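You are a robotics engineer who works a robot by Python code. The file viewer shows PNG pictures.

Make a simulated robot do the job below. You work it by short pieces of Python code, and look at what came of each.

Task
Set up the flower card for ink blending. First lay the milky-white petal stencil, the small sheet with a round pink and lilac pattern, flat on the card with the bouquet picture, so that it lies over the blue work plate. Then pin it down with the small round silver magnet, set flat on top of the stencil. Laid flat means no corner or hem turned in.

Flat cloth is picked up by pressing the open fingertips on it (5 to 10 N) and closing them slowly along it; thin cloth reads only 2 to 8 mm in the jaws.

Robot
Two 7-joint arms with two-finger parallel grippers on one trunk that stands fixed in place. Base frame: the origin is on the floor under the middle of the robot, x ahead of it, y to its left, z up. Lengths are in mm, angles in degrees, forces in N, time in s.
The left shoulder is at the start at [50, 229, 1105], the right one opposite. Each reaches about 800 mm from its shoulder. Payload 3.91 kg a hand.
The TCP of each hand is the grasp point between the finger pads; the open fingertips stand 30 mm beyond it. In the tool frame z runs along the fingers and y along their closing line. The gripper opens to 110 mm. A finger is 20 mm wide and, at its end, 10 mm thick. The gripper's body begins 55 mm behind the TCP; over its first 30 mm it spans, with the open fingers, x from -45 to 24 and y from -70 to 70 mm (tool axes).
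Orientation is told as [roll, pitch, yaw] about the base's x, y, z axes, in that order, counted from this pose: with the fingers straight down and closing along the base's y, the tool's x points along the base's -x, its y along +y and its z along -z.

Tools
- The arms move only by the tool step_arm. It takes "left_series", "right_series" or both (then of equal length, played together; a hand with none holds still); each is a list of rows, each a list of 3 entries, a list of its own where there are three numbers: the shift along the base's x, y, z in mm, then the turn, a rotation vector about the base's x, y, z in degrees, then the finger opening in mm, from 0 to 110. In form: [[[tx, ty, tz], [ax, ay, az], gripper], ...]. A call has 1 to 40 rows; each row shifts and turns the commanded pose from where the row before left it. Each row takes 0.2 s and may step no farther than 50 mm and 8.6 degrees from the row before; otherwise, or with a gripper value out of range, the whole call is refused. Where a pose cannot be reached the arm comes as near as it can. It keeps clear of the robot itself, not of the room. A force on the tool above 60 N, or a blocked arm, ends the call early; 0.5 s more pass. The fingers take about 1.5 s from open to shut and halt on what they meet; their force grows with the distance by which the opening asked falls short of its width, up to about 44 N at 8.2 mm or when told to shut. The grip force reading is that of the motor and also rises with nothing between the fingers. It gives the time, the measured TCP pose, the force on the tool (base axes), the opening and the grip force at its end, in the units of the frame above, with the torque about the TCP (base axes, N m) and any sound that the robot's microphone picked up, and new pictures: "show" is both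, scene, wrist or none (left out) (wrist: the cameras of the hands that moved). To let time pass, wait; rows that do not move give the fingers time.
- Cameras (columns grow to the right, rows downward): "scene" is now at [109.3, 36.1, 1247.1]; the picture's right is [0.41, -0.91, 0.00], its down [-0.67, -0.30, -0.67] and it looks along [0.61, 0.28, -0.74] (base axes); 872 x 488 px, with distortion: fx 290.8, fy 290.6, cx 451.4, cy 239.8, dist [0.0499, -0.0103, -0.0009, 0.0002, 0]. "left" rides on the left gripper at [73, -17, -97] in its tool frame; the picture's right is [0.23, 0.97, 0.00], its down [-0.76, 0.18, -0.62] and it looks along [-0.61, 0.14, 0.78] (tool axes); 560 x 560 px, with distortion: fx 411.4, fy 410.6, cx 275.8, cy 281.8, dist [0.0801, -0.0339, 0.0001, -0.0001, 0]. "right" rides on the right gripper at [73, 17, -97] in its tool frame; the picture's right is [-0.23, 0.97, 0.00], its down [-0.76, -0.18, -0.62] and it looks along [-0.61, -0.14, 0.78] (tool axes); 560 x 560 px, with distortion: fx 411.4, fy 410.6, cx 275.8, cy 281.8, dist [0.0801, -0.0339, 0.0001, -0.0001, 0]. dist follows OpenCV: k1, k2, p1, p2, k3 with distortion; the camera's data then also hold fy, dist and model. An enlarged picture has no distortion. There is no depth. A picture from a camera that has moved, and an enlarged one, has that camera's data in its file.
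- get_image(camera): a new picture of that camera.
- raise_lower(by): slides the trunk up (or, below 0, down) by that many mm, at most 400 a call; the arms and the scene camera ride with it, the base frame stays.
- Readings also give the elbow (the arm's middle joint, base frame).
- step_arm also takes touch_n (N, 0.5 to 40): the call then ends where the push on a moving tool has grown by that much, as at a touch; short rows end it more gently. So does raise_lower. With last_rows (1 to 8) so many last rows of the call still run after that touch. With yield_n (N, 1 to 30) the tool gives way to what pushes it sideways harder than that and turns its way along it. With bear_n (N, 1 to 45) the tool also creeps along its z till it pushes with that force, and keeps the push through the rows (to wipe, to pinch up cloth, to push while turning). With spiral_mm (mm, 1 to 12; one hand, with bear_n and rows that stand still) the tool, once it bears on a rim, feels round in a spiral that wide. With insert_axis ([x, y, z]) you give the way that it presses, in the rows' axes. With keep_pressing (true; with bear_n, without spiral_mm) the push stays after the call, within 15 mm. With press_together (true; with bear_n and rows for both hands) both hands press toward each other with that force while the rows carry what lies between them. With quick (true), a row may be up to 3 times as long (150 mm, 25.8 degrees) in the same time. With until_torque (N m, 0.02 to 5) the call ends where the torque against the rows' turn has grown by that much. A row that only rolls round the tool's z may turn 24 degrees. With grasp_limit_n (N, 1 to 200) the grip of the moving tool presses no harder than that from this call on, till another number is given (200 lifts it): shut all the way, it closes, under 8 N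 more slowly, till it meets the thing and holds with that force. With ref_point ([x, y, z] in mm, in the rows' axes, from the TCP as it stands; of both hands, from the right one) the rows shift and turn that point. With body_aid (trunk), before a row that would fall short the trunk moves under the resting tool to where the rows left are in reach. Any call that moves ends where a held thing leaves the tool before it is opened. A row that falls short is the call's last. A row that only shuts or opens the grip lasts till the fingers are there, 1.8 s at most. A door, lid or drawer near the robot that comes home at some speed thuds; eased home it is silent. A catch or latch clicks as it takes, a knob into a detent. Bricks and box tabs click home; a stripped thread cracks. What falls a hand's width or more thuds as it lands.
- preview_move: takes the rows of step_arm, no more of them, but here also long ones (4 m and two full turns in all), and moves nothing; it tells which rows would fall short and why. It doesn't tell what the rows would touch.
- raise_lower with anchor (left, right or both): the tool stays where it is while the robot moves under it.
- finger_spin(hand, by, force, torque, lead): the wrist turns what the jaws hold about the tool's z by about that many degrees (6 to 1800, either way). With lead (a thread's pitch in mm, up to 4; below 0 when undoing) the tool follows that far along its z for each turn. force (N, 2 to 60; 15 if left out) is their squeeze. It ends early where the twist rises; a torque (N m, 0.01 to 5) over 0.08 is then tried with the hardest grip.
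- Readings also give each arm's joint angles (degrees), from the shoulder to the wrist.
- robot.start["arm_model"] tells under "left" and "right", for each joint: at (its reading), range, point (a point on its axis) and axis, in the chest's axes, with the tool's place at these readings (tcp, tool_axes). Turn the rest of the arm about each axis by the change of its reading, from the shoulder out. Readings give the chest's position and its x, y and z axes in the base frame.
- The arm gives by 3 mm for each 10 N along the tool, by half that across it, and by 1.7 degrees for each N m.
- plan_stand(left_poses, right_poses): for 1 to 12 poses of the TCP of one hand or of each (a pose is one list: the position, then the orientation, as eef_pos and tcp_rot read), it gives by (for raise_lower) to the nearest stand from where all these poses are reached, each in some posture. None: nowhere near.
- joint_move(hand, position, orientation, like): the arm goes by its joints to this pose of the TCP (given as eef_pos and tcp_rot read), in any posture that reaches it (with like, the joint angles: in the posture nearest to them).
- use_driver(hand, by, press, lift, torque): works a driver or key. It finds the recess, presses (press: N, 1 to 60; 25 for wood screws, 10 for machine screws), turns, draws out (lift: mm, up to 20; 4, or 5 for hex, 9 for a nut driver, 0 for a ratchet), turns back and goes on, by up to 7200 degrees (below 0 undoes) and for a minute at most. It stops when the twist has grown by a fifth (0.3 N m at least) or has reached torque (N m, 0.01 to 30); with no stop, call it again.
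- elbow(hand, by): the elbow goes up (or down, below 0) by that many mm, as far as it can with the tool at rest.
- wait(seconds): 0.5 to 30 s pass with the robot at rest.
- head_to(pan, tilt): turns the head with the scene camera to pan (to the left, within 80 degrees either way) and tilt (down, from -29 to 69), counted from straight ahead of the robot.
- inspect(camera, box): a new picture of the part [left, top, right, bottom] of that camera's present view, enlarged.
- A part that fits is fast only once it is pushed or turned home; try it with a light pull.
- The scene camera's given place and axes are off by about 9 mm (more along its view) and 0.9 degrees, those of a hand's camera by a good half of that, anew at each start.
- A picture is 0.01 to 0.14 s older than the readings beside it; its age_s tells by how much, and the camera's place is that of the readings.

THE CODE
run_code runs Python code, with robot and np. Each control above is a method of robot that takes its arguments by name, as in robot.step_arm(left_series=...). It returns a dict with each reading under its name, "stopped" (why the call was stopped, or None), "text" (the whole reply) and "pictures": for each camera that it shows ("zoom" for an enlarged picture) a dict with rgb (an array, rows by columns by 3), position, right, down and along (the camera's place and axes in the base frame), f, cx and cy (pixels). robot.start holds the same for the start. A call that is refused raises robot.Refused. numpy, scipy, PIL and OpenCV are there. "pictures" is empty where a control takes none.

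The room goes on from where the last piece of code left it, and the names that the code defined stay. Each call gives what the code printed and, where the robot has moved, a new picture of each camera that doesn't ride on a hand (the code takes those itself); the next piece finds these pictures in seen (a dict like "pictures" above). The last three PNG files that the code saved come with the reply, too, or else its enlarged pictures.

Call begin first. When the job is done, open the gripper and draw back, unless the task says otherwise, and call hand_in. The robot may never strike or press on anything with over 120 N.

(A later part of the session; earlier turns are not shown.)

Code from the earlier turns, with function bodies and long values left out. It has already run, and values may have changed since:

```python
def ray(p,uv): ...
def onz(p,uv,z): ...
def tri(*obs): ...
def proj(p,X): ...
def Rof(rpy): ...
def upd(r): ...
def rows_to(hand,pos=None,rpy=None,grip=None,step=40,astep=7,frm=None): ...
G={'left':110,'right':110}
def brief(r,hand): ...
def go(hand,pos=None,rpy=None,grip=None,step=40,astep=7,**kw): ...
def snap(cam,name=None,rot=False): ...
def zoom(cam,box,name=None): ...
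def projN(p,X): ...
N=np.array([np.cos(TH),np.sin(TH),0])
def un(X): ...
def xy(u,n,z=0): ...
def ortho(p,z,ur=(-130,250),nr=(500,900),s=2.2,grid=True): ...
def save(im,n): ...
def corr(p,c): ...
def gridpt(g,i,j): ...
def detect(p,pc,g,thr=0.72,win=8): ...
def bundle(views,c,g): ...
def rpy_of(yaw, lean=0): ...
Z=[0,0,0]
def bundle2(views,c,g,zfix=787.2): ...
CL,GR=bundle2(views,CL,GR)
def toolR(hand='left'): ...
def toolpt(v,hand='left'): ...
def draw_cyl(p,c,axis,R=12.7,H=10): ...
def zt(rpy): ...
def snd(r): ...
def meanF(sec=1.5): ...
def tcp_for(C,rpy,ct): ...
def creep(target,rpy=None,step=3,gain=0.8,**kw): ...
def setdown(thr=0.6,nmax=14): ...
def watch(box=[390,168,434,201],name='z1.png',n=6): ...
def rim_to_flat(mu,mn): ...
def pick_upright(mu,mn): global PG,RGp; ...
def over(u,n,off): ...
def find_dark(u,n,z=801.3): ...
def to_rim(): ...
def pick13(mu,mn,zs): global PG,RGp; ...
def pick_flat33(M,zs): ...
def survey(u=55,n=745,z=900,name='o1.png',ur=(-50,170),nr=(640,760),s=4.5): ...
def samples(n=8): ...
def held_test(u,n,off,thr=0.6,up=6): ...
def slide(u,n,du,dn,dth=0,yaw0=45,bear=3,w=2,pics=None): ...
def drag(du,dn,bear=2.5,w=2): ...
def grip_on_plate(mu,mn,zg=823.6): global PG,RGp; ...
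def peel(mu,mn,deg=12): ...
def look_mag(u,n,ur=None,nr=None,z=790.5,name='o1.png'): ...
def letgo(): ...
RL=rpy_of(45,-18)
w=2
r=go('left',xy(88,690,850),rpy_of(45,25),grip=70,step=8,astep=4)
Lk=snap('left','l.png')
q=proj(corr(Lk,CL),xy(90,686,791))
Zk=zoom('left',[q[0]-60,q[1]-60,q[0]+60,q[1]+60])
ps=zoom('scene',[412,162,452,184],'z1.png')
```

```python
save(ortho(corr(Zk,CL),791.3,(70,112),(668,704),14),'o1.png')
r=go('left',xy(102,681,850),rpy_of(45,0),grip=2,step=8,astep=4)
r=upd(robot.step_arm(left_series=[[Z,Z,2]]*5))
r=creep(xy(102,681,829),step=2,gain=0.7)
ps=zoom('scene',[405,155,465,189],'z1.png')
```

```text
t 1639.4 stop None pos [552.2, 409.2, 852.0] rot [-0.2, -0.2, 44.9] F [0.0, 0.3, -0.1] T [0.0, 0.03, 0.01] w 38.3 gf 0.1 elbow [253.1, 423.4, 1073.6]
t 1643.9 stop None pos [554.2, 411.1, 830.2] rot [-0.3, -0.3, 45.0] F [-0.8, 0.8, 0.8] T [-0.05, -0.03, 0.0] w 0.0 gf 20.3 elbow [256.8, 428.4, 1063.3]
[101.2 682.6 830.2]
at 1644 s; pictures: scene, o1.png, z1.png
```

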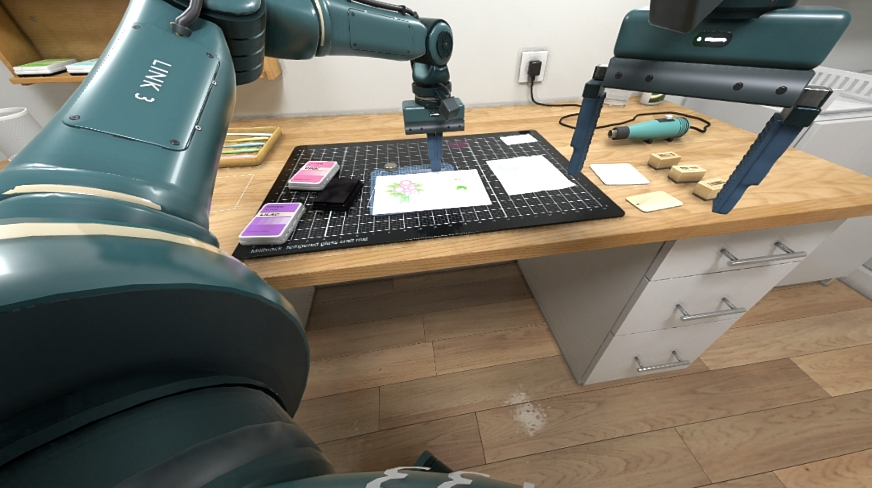

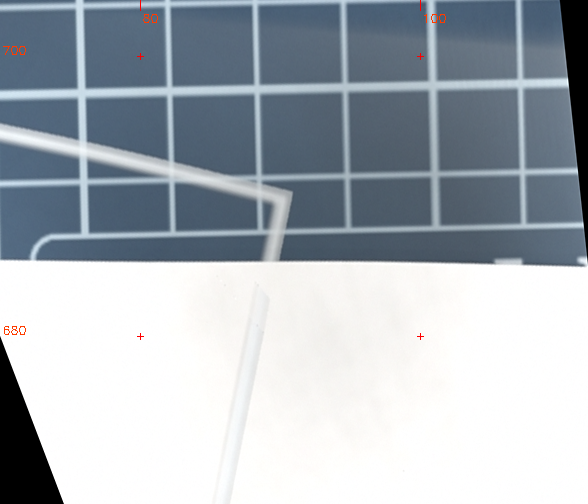

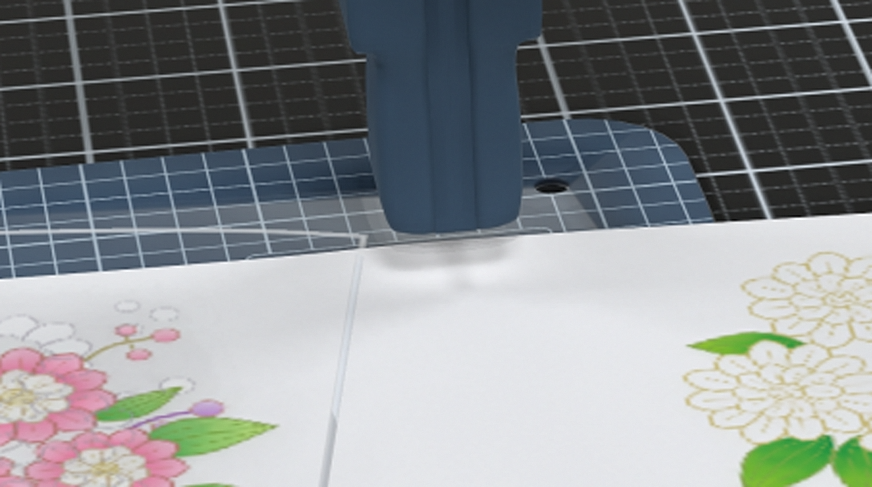

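```python
r=creep(xy(99.5,681.5,825),step=1.5,gain=0.8)
r=upd(robot.step_arm(left_series=[[[0,0,-0.6],Z,2]]*14,touch_n=1.5)); brief(r,'left'); print(un(r['left_eef_pos']))
r=upd(robot.step_arm(left_series=[[Z,Z,2]]*12,bear_n=5)); brief(r,'left'); snd(r)
zoom('scene',[405,155,465,189],'z1.png')
r=upd(robot.step_arm(left_series=[[[0,0,0.7],Z,2]]*6+[[[0,0,4],Z,2]]*3)); snd(r)
zoom('scene',[405,155,465,189],'z2.png')
```

```text
t 1645.2 stop None pos [551.5, 411.8, 823.5] rot [-0.2, -0.2, 45.0] F [0.6, 0.4, 0.6] T [-0.05, 0.0, 0.02] w 0.0 gf 20.3 elbow [254.4, 429.8, 1060.0]
[ 98.8 681.2 823.5]
t 1647.1 stop stopped in row 7 (left hand): the force on the tool changed by as much as was asked; the commanded pose now lies on the row's line, as far along as the tool got pos [552.4, 411.7, 820.2] rot [-0.2, -0.2, 45.1] F [0.3, -0.1, 0.5] T [-0.01, 0.01, -0.01] w 0.0 gf 20.6 elbow [257.5, 432.9, 1059.2]
[ 99.5 681.7 820.2]
t 1649.7 stop None pos [552.4, 411.6, 819.9] rot [-0.2, -0.3, 45.1] F [-1.1, 1.3, 6.0] T [0.07, 0.02, 0.01] w 0.0 gf 20.4 elbow [257.5, 432.9, 1059.2]
at 1652 s; pictures: scene, z1.png, z2.png
```

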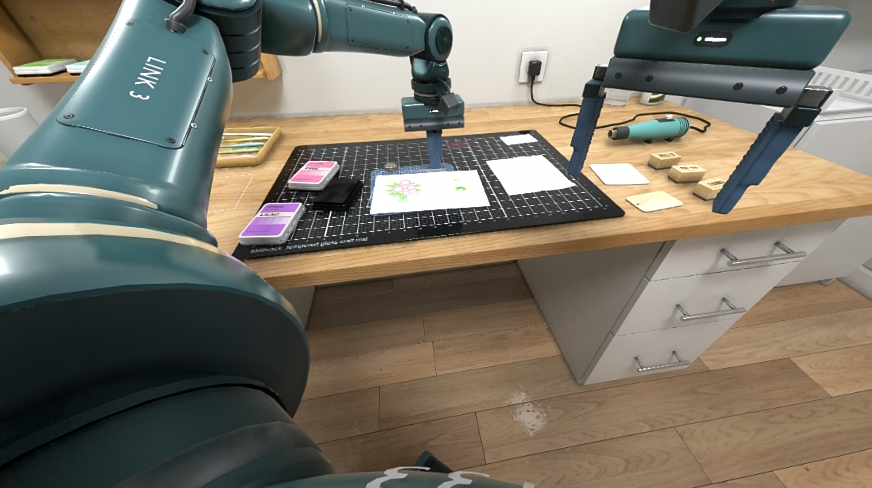

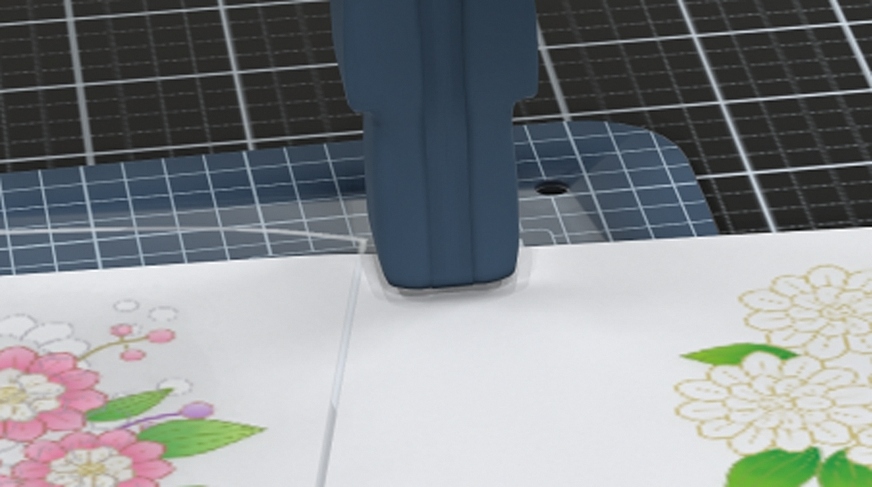

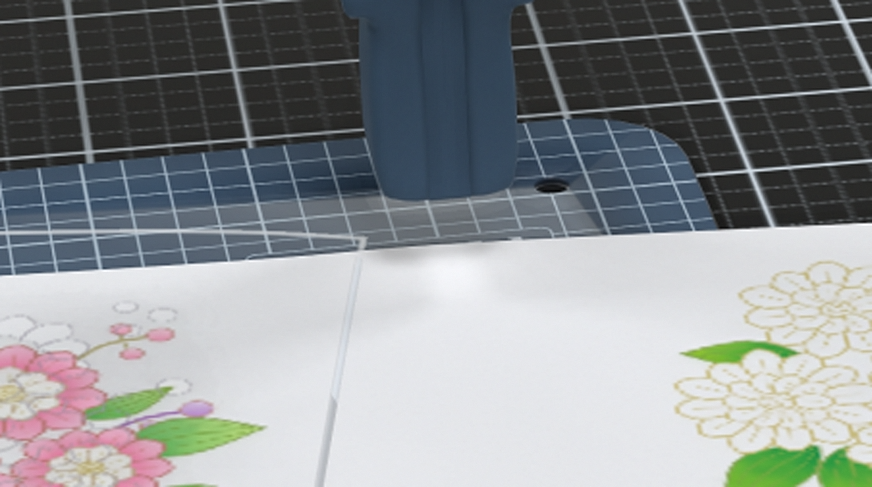

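```python
def press(u,n,f,lean=0,pic='z1.png',pic2='z2.png',box=[405,155,465,189]):
    r=creep(xy(u,n,829),step=2,gain=0.9)
    r=creep(xy(u,n,825),step=1.5,gain=0.7)
    r=upd(robot.step_arm(left_series=[[[0,0,-0.6],Z,2]]*14,touch_n=1.5)); print(un(r['left_eef_pos']))
    r=upd(robot.step_arm(left_series=[[Z,Z,2]]*14,bear_n=f)); brief(r,'left'); snd(r)
    if pic: zoom('scene',box,pic)
    r=upd(robot.step_arm(left_series=[[[0,0,0.8],Z,2]]*8+[[[0,0,4],Z,2]]*3)); snd(r)
    if pic2: zoom('scene',box,pic2)
press(94.5,683,10)
```

```text
t 1653.3 stop None pos [549.7, 414.5, 828.1] rot [-0.2, -0.3, 45.0] F [-0.9, 0.3, 0.2] T [0.05, -0.02, -0.01] w 0.0 gf 19.7 elbow [251.4, 433.0, 1062.6]
[ 95.6 681.8 828.1]
t 1654.4 stop None pos [549.7, 418.4, 826.1] rot [-0.2, -0.2, 45.1] F [0.5, 0.0, 0.7] T [0.01, 0.01, -0.01] w 0.0 gf 19.8 elbow [251.0, 431.8, 1062.7]
[ 92.8 684.6 826.1]
[ 95.8 684.8 821.8]
t 1659.7 stop None pos [552.0, 415.5, 820.7] rot [-0.2, -0.4, 45.0] F [-0.4, 0.3, 10.2] T [0.07, 0.09, -0.01] w 0.0 gf 20.4 elbow [251.8, 432.0, 1058.9]
at 1662 s; pictures: scene, z1.png, z2.png
```

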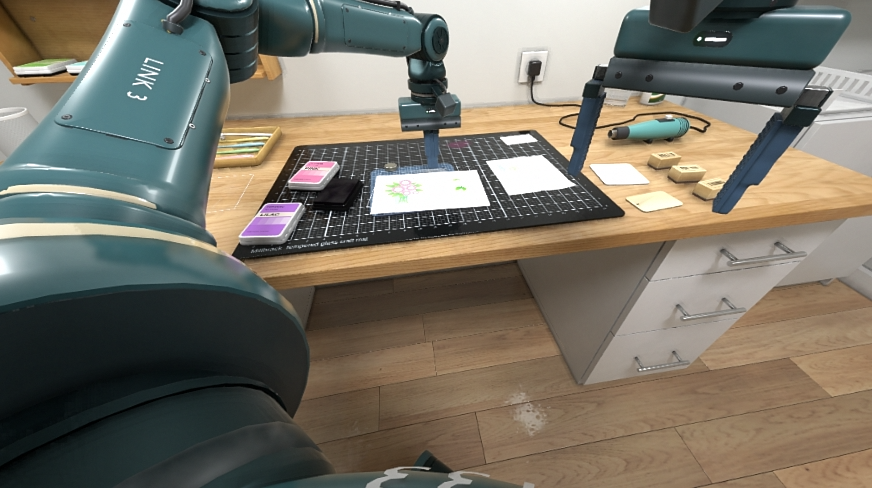

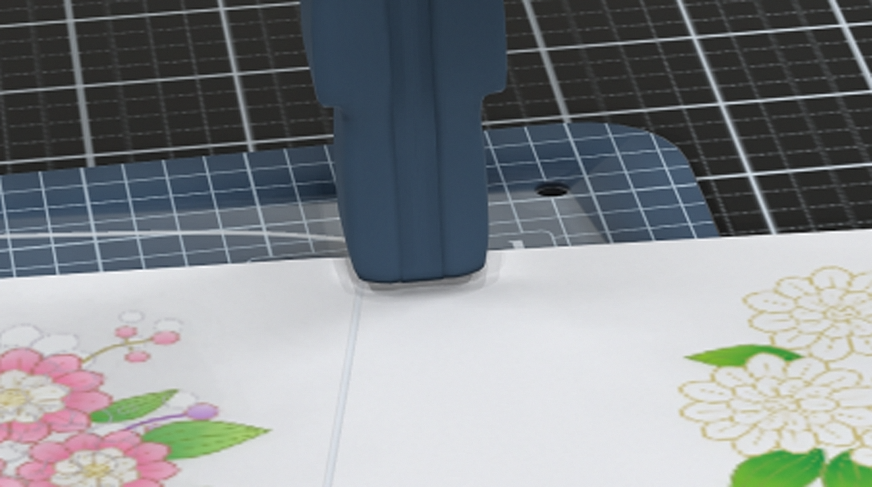

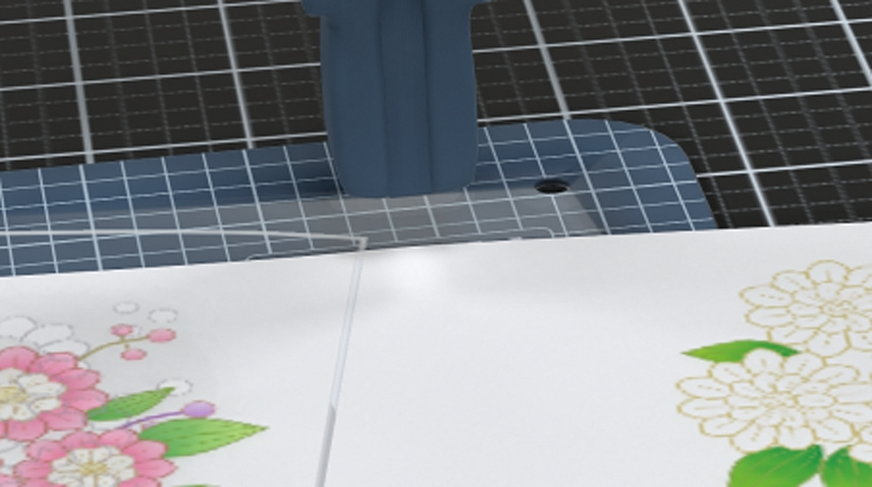

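```python
r=creep(xy(112,671,832),step=3,gain=1)
r=creep(xy(112,671,826),step=1.5,gain=0.7)
r=upd(robot.step_arm(left_series=[[[0,0,-0.6],Z,2]]*16,touch_n=1.5)); print(un(r['left_eef_pos']))
drag(5,0,bear=3)
zoom('scene',[365,150,505,222],'z1.png')
drag(5,0,bear=3)
zoom('scene',[365,150,505,222],'z2.png')
```

```text
t 1664.3 stop None pos [554.6, 394.9, 831.5] rot [-0.2, -0.3, 45.0] F [0.1, -0.1, 0.4] T [0.01, -0.01, 0.01] w 0.0 gf 20.7 elbow [259.0, 424.7, 1069.2]
[112.9 671.4 831.5]
t 1665.6 stop None pos [554.2, 394.8, 826.6] rot [-0.2, -0.3, 45.1] F [-0.6, 0.0, 0.4] T [0.03, 0.03, -0.01] w 0.0 gf 20.0 elbow [257.8, 424.2, 1065.7]
[112.7 671.  826.6]
[112.4 670.9 821.5]
t 1672.1 stop None pos [557.7, 393.1, 821.2] rot [-0.2, -0.2, 45.0] F [-0.5, 0.5, 1.7] T [0.02, 0.04, -0.02] w 0.0 gf 20.0 elbow [261.7, 423.9, 1061.1]
[112.4 670.9 821.5] [116.4 672.3 821.2]
t 1675.7 stop None pos [562.2, 388.6, 821.7] rot [-0.3, -0.2, 45.0] F [-1.2, 1.9, 2.3] T [0.06, 0.02, 0.0] w 0.0 gf 20.2 elbow [265.0, 417.0, 1062.1]
[116.4 672.3 821.2] [122.8 672.3 821.7]
at 1676 s; pictures: scene, z1.png, z2.png
```

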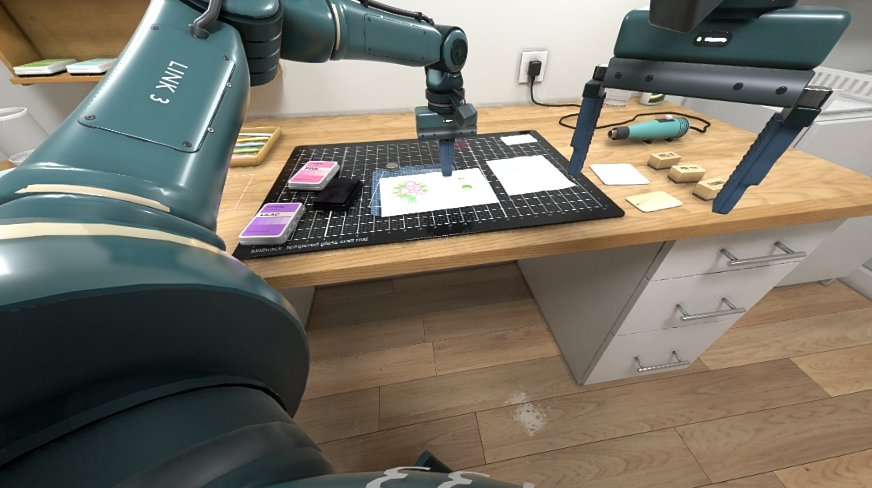

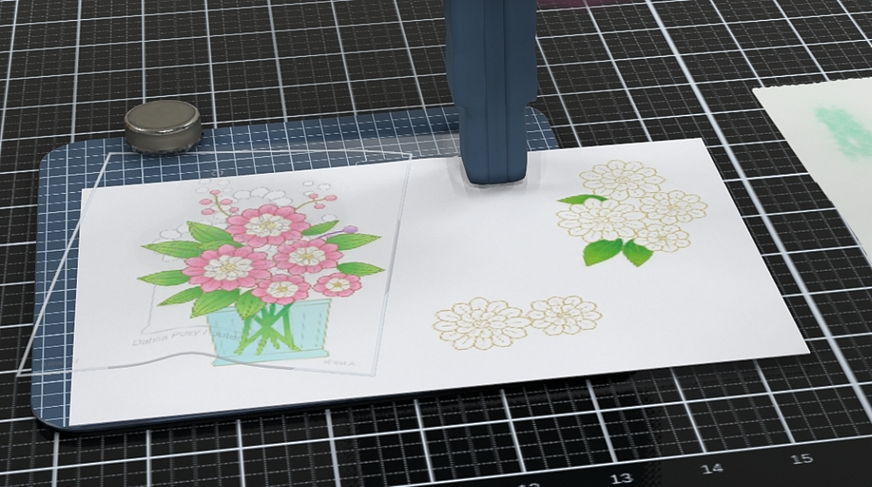

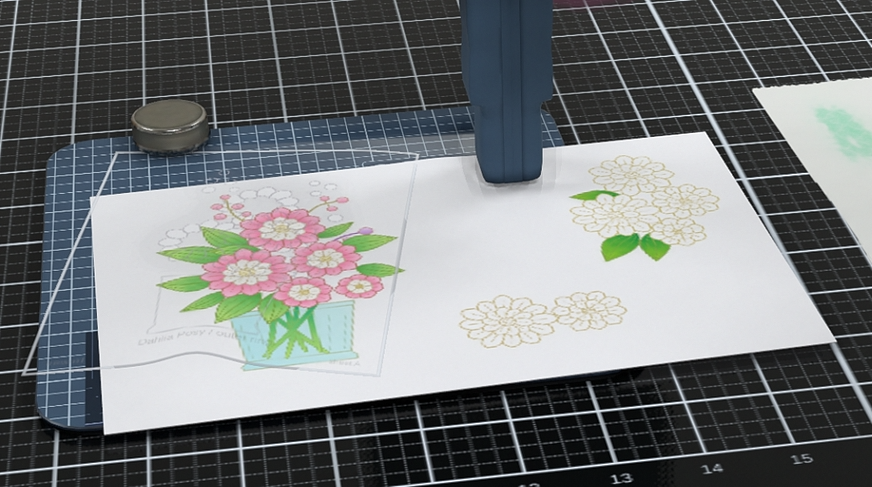

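```python
drag(-9,0,bear=3)
r=upd(robot.step_arm(left_series=[[[0,0,0.7],Z,2]]*6+[[[0,0,5],Z,2]]*5)); snd(r)
def look_hook(u=90,n=686):
    r=go('left',xy(u-2,n+4,850),rpy_of(45,20),grip=60,step=8,astep=4)
    r=upd(robot.step_arm(left_series=[[Z,Z,60]]*3))
    Lk=snap('left'); q=proj(corr(Lk,CL),xy(u,n,791))
    Zk=zoom('left',[q[0]-60,q[1]-60,q[0]+60,q[1]+60])
    save(ortho(corr(Zk,CL),791.3,(u-21,u+21),(n-18,n+18),14),'o1.png')
look_hook()
ps=zoom('scene',[365,150,505,222],'z1.png')
```

```text
t 1680.6 stop None pos [555.2, 392.6, 821.0] rot [-0.2, -0.2, 45.0] F [2.1, -1.1, 4.6] T [-0.02, -0.01, -0.03] w 0.0 gf 20.1 elbow [261.4, 425.2, 1062.4]
[122.8 672.3 821.7] [115.  670.2 821. ]
t 1684.6 stop None pos [549.1, 425.7, 848.5] rot [0.5, -20.0, 44.9] F [0.5, 0.4, 0.1] T [0.01, 0.0, 0.03] w 59.7 gf 0.2 elbow [218.9, 440.8, 1094.4]
at 1685 s; pictures: scene, o1.png, z1.png
```

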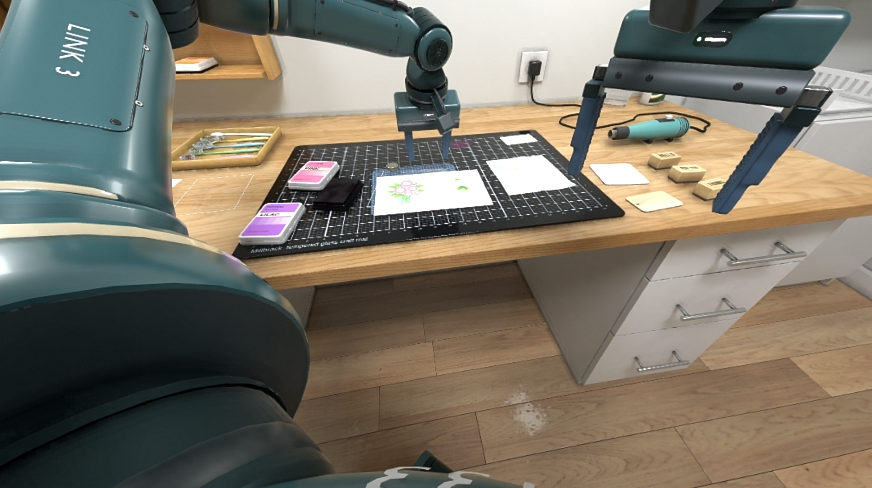

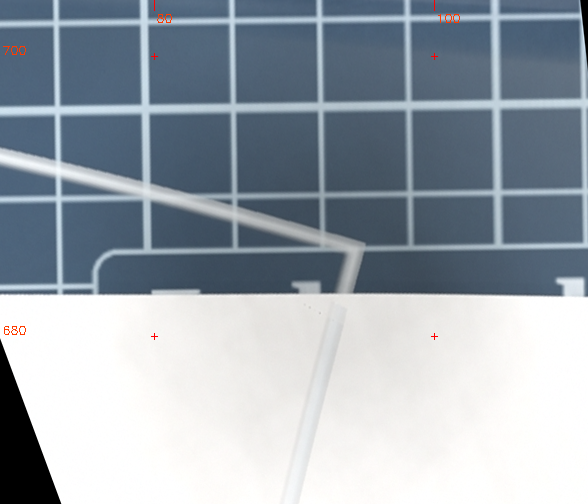

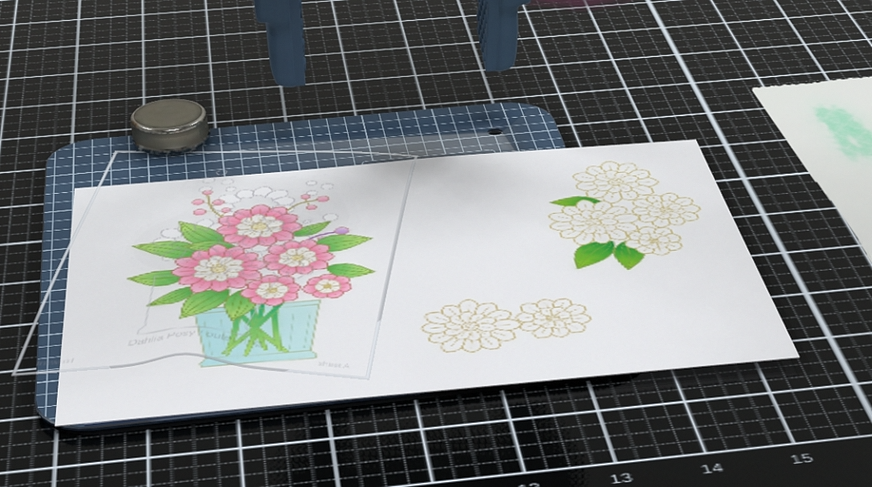

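```python
def finger_down(u,n,lean=0):
    r=go('left',xy(u,n,848),rpy_of(45,lean),grip=2,step=8,astep=4)
    r=upd(robot.step_arm(left_series=[[Z,Z,2]]*5))
    r=creep(xy(u,n,831),step=2.5,gain=0.8)
    r=creep(xy(u,n,826),step=1.5,gain=0.7)
    r=upd(robot.step_arm(left_series=[[[0,0,-0.6],Z,2]]*16,touch_n=1.5)); print(un(r['left_eef_pos']))
def finger_up():
    r=upd(robot.step_arm(left_series=[[[0,0,0.7],Z,2]]*6+[[[0,0,5],Z,2]]*5)); snd(r)
finger_down(122,671)
drag(-7,0,bear=2.5)
finger_up()
look_hook(92,685)
ps=zoom('scene',[365,150,505,222],'z1.png')
```

```text
t 1687.0 stop None pos [561.8, 386.5, 850.2] rot [-0.1, 0.1, 45.1] F [0.0, -0.5, 0.0] T [0.0, -0.02, -0.03] w 27.7 gf 0.1 elbow [261.6, 414.9, 1069.9]
t 1690.3 stop None pos [560.7, 388.3, 829.6] rot [-0.1, 0.1, 45.1] F [-0.4, -0.3, -0.6] T [-0.02, 0.0, 0.03] w 0.0 gf 0.1 elbow [261.3, 419.0, 1065.6]
[121.9 671.  829.6]
t 1691.4 stop None pos [560.4, 389.8, 827.3] rot [-0.1, 0.1, 45.1] F [-0.1, 1.0, -0.3] T [-0.05, -0.01, 0.0] w 0.0 gf 0.1 elbow [263.1, 418.8, 1065.3]
[120.6 671.9 827.3]
[121.3 672.6 821.1]
t 1698.6 stop None pos [556.3, 392.0, 822.3] rot [0.0, 0.0, 44.9] F [0.0, -0.8, 2.2] T [0.0, -0.01, 0.01] w 0.0 gf 0.1 elbow [261.1, 425.2, 1060.3]
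[121.3 672.6 821.1] [116.2 670.5 822.3]
t 1703.0 stop None pos [550.4, 422.3, 850.9] rot [0.3, -20.2, 44.9] F [0.0, 0.1, 0.0] T [0.03, 0.01, -0.03] w 60.2 gf 0.2 elbow [216.9, 439.9, 1096.0]
at 1704 s; pictures: scene, o1.png, z1.png
```

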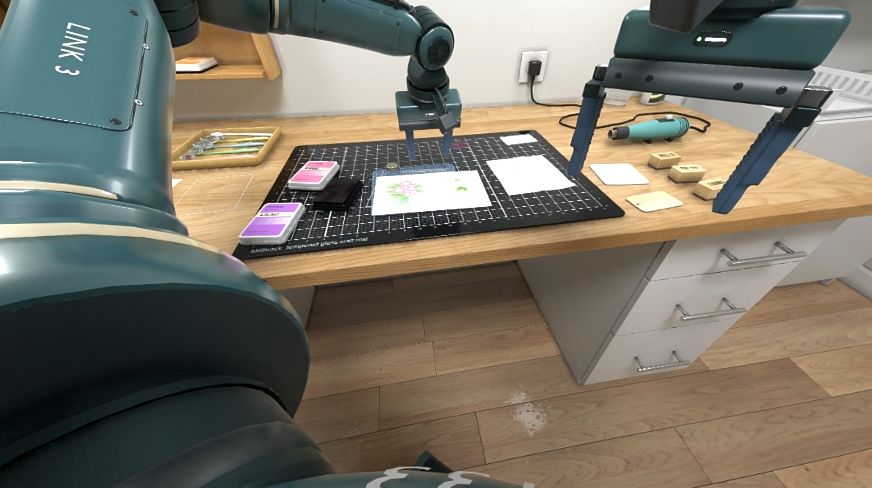

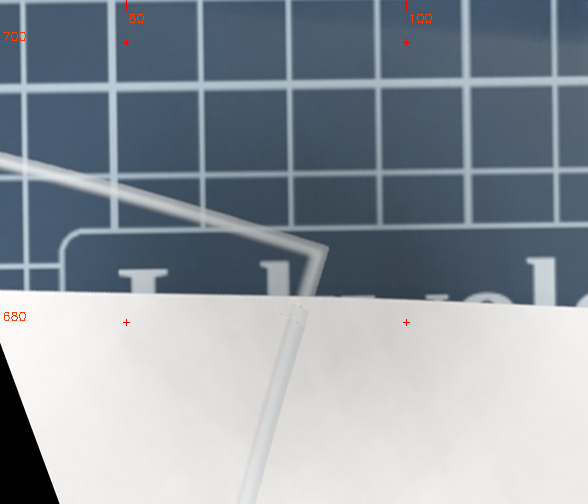

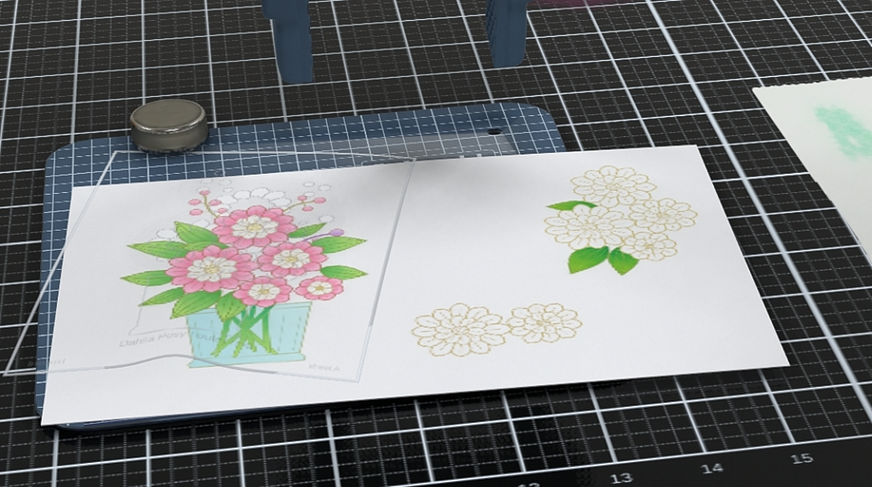

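```python
finger_down(94,681,lean=-14)
r=upd(robot.step_arm(left_series=[[Z,Z,2]]*16,bear_n=15)); brief(r,'left'); snd(r); print(un(r['left_eef_pos']))
zoom('scene',[405,155,465,189],'z2.png')
r=upd(robot.step_arm(left_series=[[[0,0,0.8],Z,2]]*8)); finger_up()
look_hook(92,685)
ps=zoom('scene',[365,150,505,222],'z1.png')
```

```text
t 1705.9 stop None pos [548.8, 415.9, 848.0] rot [-0.3, 13.9, 44.9] F [0.3, 0.3, 0.3] T [0.02, 0.0, 0.0] w 16.5 gf 0.1 elbow [281.8, 410.4, 1042.6]
t 1709.2 stop None pos [547.4, 414.9, 830.6] rot [-0.4, 13.9, 44.9] F [-0.4, 0.7, -0.9] T [-0.02, -0.02, 0.01] w 0.1 gf 34.0 elbow [280.2, 414.5, 1036.1]
[ 93.7 680.4 830.6]
t 1710.5 stop None pos [547.8, 415.8, 825.5] rot [-0.4, 13.8, 44.9] F [-0.2, 0.5, 0.2] T [0.01, -0.01, -0.02] w 0.1 gf 34.4 elbow [280.7, 416.3, 1036.7]
[ 93.3 681.4 825.5]
[ 93.7 680.  824.2]
t 1715.6 stop None pos [546.5, 412.6, 821.2] rot [-0.5, 13.5, 44.9] F [-2.6, 2.2, 16.2] T [0.13, 0.09, -0.05] w 0.1 gf 34.2 elbow [278.6, 418.1, 1033.8]
[ 94.7 678.2 821.2]
t 1722.0 stop None pos [551.3, 424.6, 850.8] rot [0.1, -19.9, 45.1] F [0.2, 0.5, 0.4] T [0.02, -0.01, -0.01] w 60.2 gf 0.1 elbow [220.9, 441.4, 1091.9]
at 1723 s; pictures: scene, z2.png, o1.png, z1.png
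```

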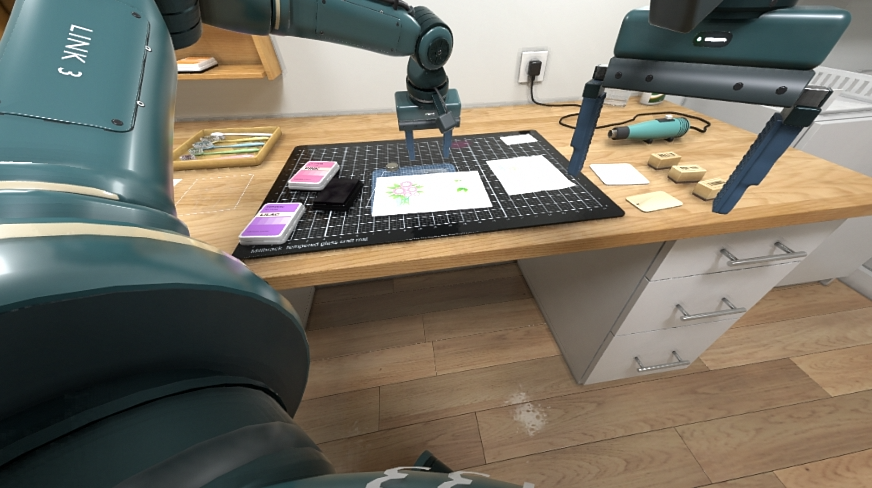

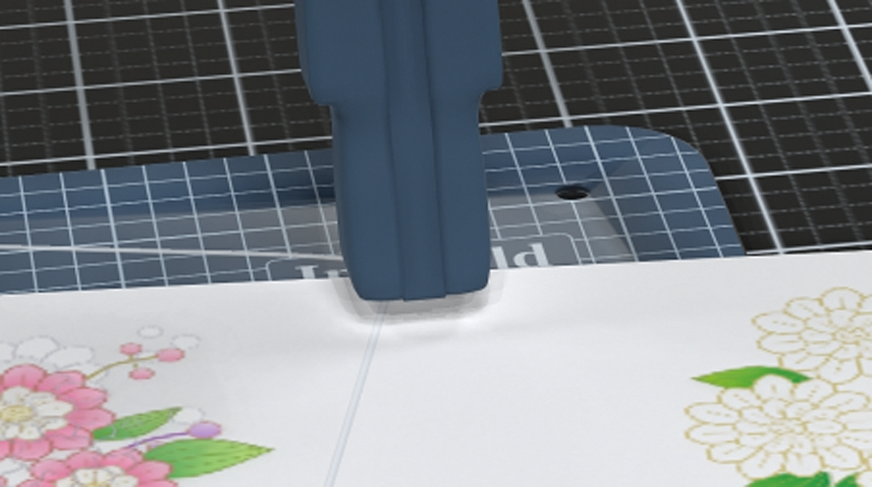

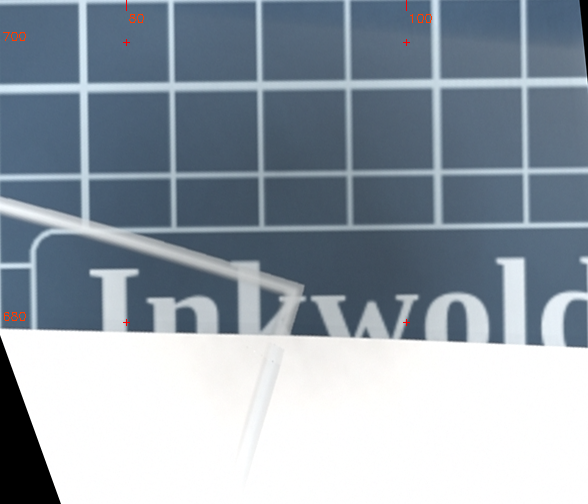

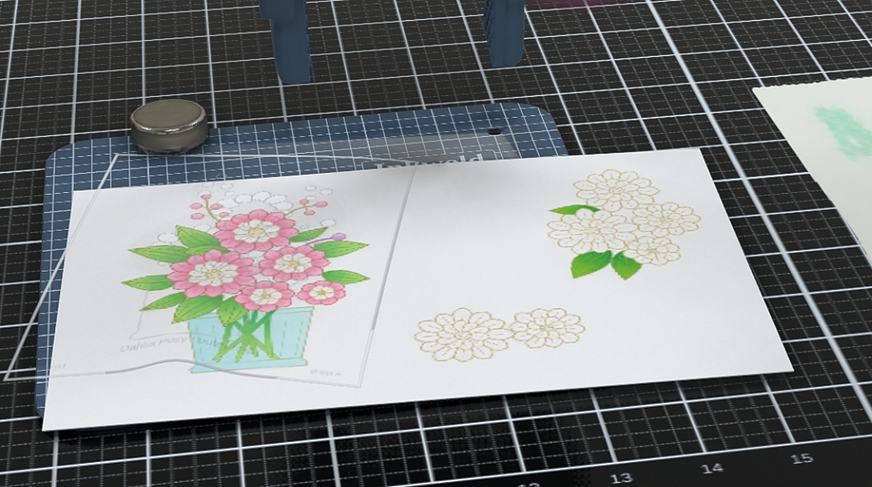

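```python
RS=rpy_of(27,0); w=68
r=go('left',xy(77,679.5,848),RS,grip=w,step=8,astep=4)
r=upd(robot.step_arm(left_series=[[Z,Z,w]]*3))
r=creep(xy(77,679.5,832),step=2.5,gain=0.8)
r=creep(xy(77,679.5,826),step=1.5,gain=0.7)
zoom('scene',[380,152,470,203],'z1.png')
Lk=snap('left'); save(ortho(corr(Lk,CL),791,(10,145),(645,725),7),'o1.png')
```

```text
t 1724.5 stop None pos [537.2, 426.2, 847.7] rot [0.0, 0.0, 27.1] F [0.7, -0.3, -0.5] T [0.0, -0.05, -0.01] w 68.4 gf 0.0 elbow [234.9, 443.8, 1070.1]
t 1727.1 stop None pos [533.8, 426.2, 831.6] rot [0.0, 0.0, 27.2] F [0.6, -1.3, 0.0] T [0.03, -0.01, 0.0] w 68.4 gf 0.1 elbow [236.8, 448.4, 1063.7]
[ 76.1 678.8 831.6]
t 1728.4 stop None pos [535.0, 425.8, 825.1] rot [0.0, 0.0, 27.2] F [0.9, 0.5, 0.5] T [-0.04, 0.0, -0.02] w 68.4 gf 0.0 elbow [237.1, 447.7, 1064.2]
[ 77.2 679.4 825.1]
at 1728 s; pictures: scene, z1.png, o1.png
```

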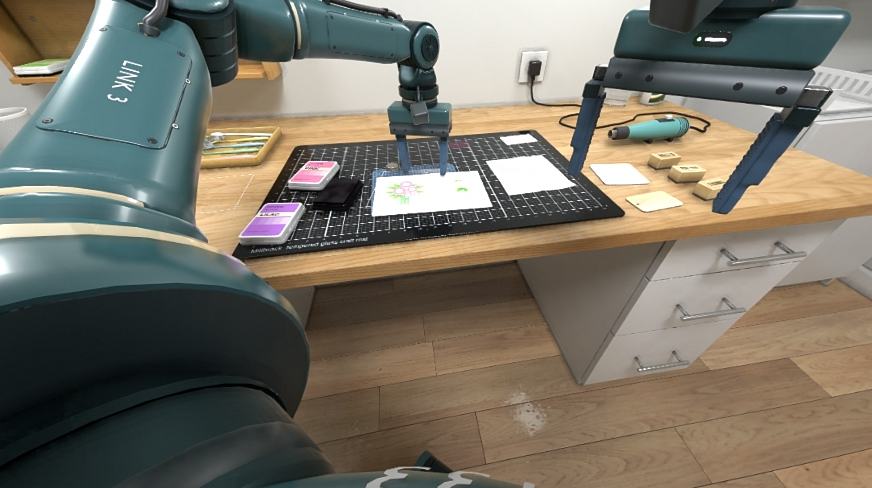

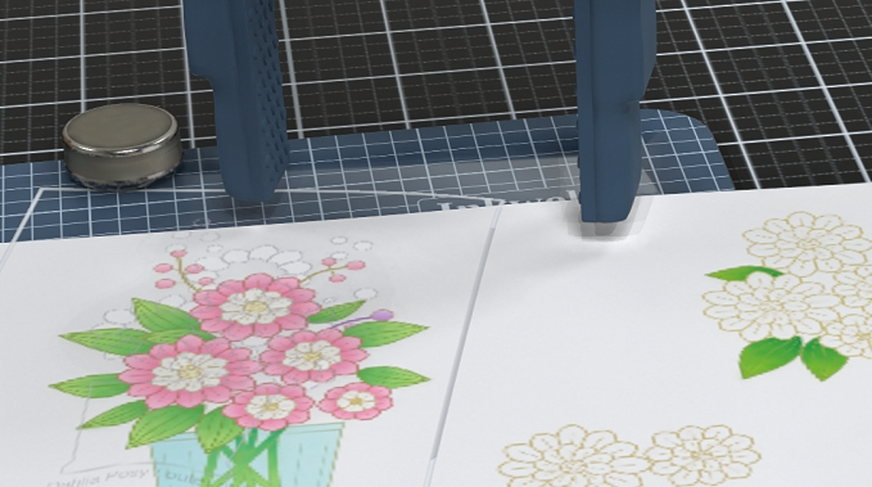

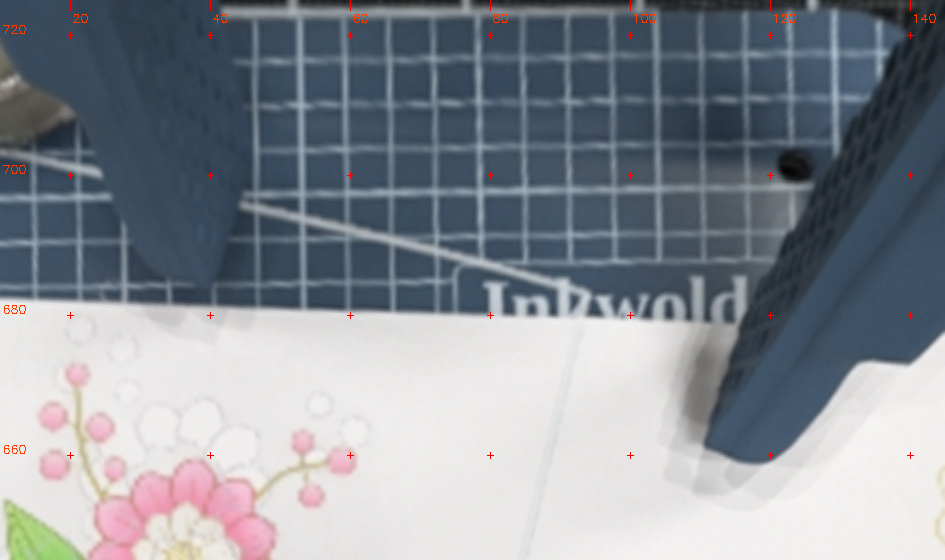

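```python
w=68
r=upd(robot.step_arm(left_series=[[(0.7*N).tolist(),Z,w]]*2+[[[0,0,-0.6],Z,w]]*16,touch_n=2)); print(un(r['left_eef_pos']))
r=upd(robot.step_arm(left_series=[[Z,Z,w]]*12,bear_n=12)); brief(r,'left'); snd(r)
zoom('scene',[380,152,470,203],'z1.png')
r=upd(robot.step_arm(left_series=[[Z,Z,72]]*10,bear_n=12)); brief(r,'left'); snd(r); G['left']=72
zoom('scene',[380,152,470,203],'z2.png')
Lk=snap('left'); q=proj(corr(Lk,CL),xy(92,680,791))
Zk=zoom('left',[q[0]-60,q[1]-60,q[0]+60,q[1]+60])
save(ortho(corr(Zk,CL),791.3,(71,113),(662,698),14),'o1.png')
```

```text
[ 76.8 681.5 821.7]
t 1734.1 stop None pos [536.6, 427.1, 821.5] rot [0.1, -0.2, 27.3] F [0.4, 0.5, 11.1] T [0.04, 0.12, -0.04] w 68.4 gf 0.0 elbow [238.0, 448.2, 1059.3]
t 1736.3 stop None pos [536.6, 426.2, 820.8] rot [0.1, -0.4, 27.2] F [-0.3, 0.6, 11.7] T [0.05, 0.14, -0.03] w 71.8 gf 0.0 elbow [238.0, 448.2, 1059.3]
at 1736 s; pictures: scene, z1.png, z2.png, o1.png
```

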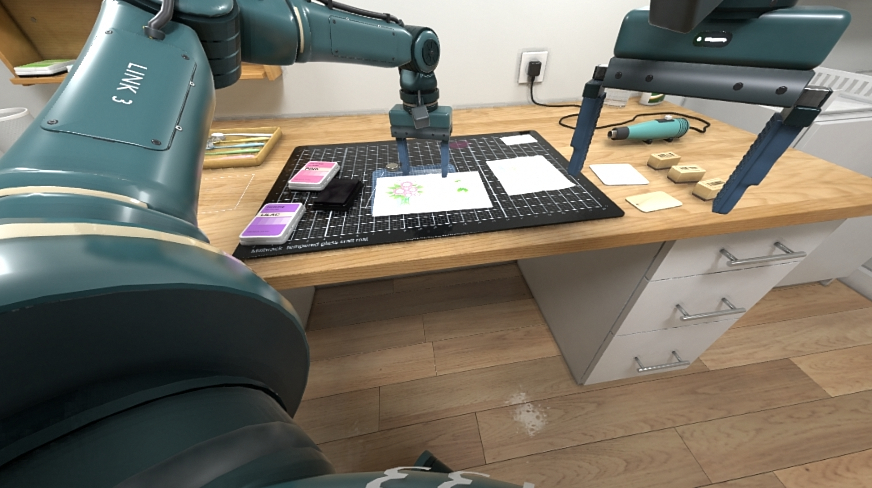

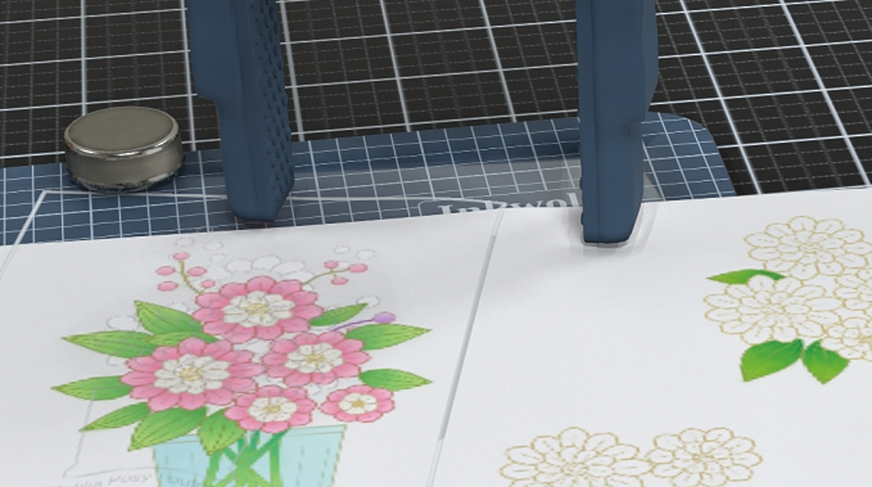

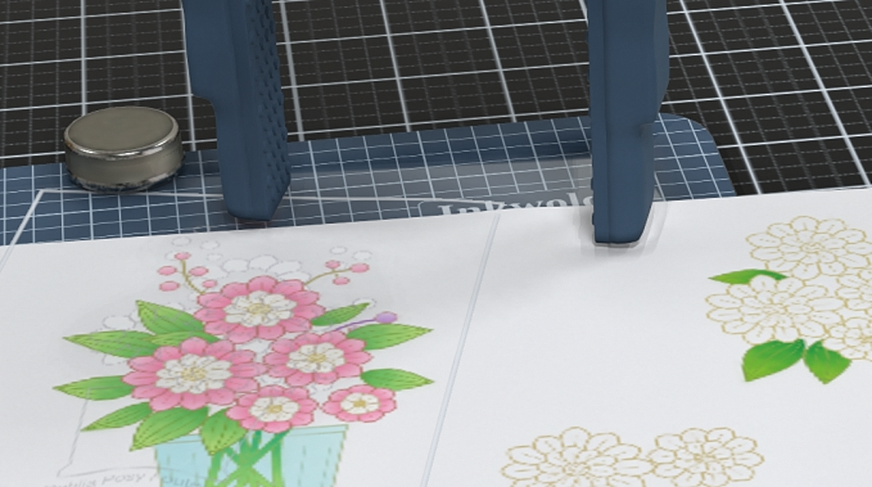

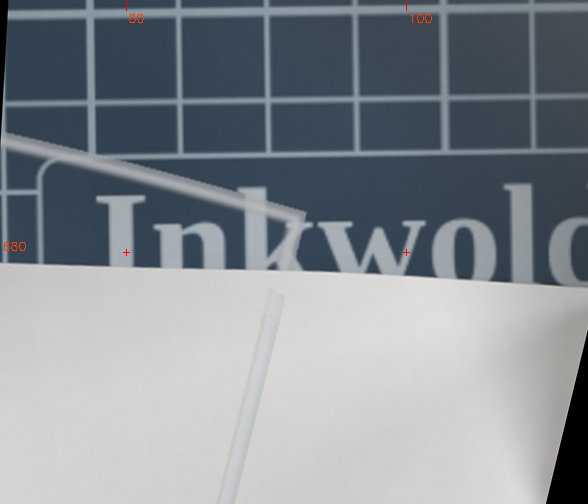

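```python
r=upd(robot.step_arm(left_series=[[Z,Z,68]]*10,bear_n=12)); brief(r,'left'); snd(r); G['left']=68
zoom('scene',[380,152,470,203],'z2.png')
def hookpic(u=92,n=680,name='o1.png'):
    Lk=snap('left'); q=proj(corr(Lk,CL),xy(u,n,791))
    Zk=zoom('left',[q[0]-60,q[1]-60,q[0]+60,q[1]+60])
    save(ortho(corr(Zk,CL),791.3,(u-21,u+21),(n-18,n+18),14),name)
hookpic()
```

```text
t 1738.5 stop None pos [536.7, 426.3, 820.8] rot [0.2, -0.3, 27.2] F [-0.2, 0.8, 12.4] T [0.07, 0.15, -0.01] w 68.7 gf 3.3 elbow [239.4, 445.2, 1059.1]
at 1739 s; pictures: scene, z2.png, o1.png
```

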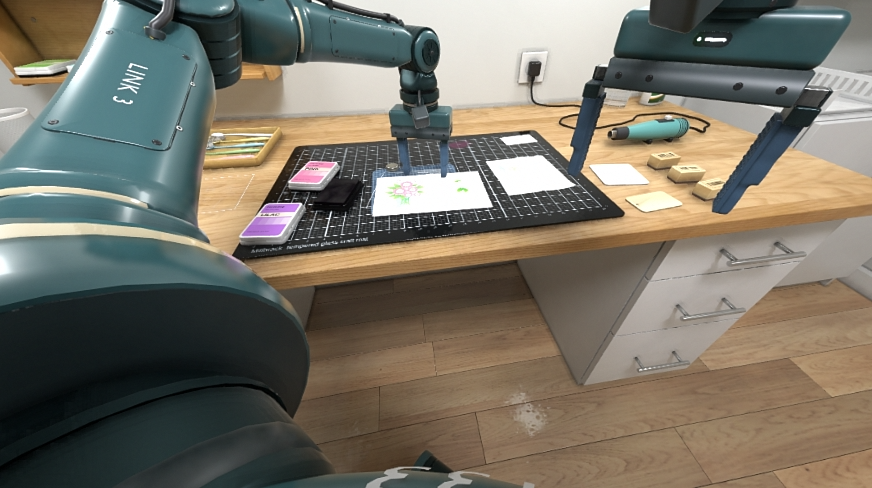

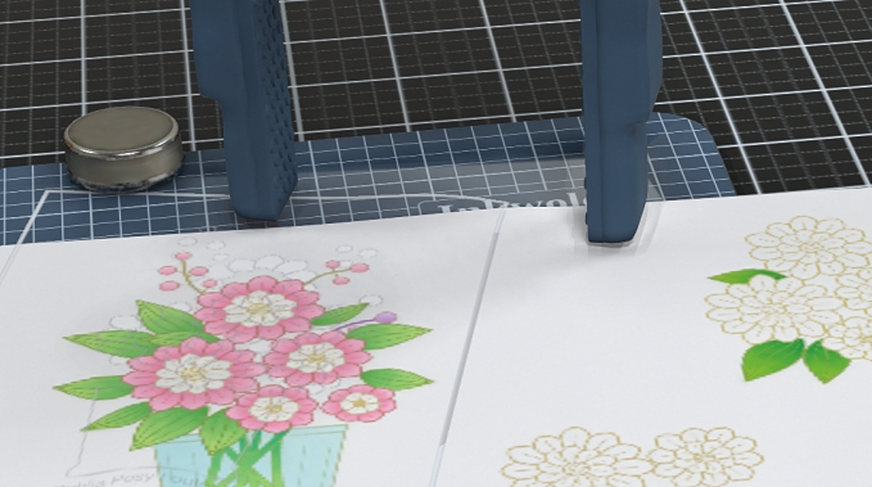

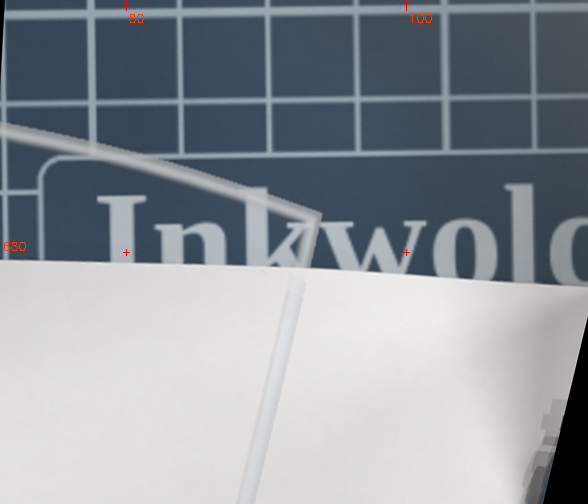

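```python
r=upd(robot.step_arm(left_series=[[Z,Z,64.5]]*10,bear_n=12)); brief(r,'left'); snd(r); G['left']=64.5
zoom('scene',[380,152,470,203],'z2.png')
hookpic()
```

```text
t 1740.9 stop None pos [536.7, 426.7, 820.8] rot [0.2, -0.2, 27.2] F [-0.4, 0.0, 12.0] T [0.07, 0.17, 0.0] w 65.3 gf 2.1 elbow [239.4, 445.2, 1059.1]
at 1741 s; pictures: scene, z2.png, o1.png
```

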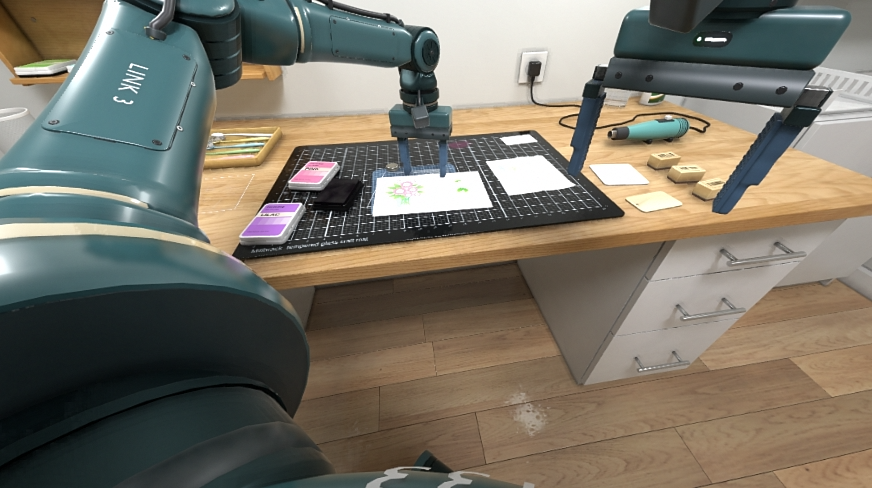

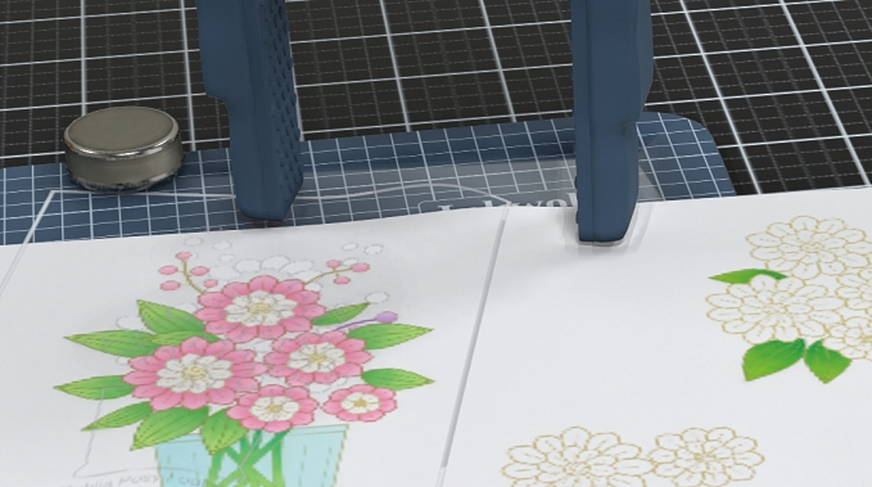

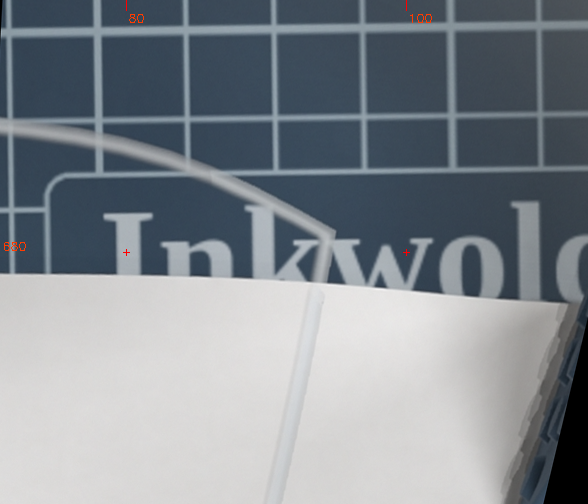

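```python
r=upd(robot.step_arm(left_series=[[Z,Z,68.5]]*6,bear_n=12)); snd(r); G['left']=68.5
r=upd(robot.step_arm(left_series=[[[0,0,0.8],Z,68.5]]*8+[[[0,0,3],Z,68.5]]*2)); snd(r)
w=46; G['left']=w
r=upd(robot.step_arm(left_series=[[Z,Z,w]]*4))
r=creep(xy(74.5,683.5,829),step=2,gain=0.9)
r=creep(xy(74.5,683.5,825.5),step=1.5,gain=0.7)
r=upd(robot.step_arm(left_series=[[[0,0,-0.6],Z,w]]*16,touch_n=2)); print(un(r['left_eef_pos']))
r=upd(robot.step_arm(left_series=[[Z,Z,w]]*10,bear_n=10)); brief(r,'left'); snd(r)
zoom('scene',[380,152,470,203],'z2.png')
hookpic()
```

```text
t 1747.8 stop None pos [537.3, 429.4, 828.7] rot [-0.1, -0.2, 27.1] F [0.2, 0.9, 0.0] T [-0.01, 0.0, 0.04] w 45.6 gf 0.0 elbow [239.2, 446.1, 1060.9]
[ 76.3 683.6 828.7]
t 1748.9 stop None pos [535.3, 432.0, 825.5] rot [0.0, -0.2, 27.1] F [0.0, 0.2, 0.3] T [0.0, 0.01, 0.0] w 45.6 gf 0.1 elbow [236.2, 448.3, 1063.1]
[ 73.  684.  825.5]
[ 73.6 683.1 822.5]
t 1753.7 stop None pos [535.4, 430.5, 822.1] rot [0.0, -0.4, 27.1] F [-0.1, 0.6, 10.6] T [0.04, 0.1, -0.01] w 45.6 gf 0.1 elbow [237.7, 447.5, 1058.5]
at 1754 s; pictures: scene, z2.png, o1.png
```

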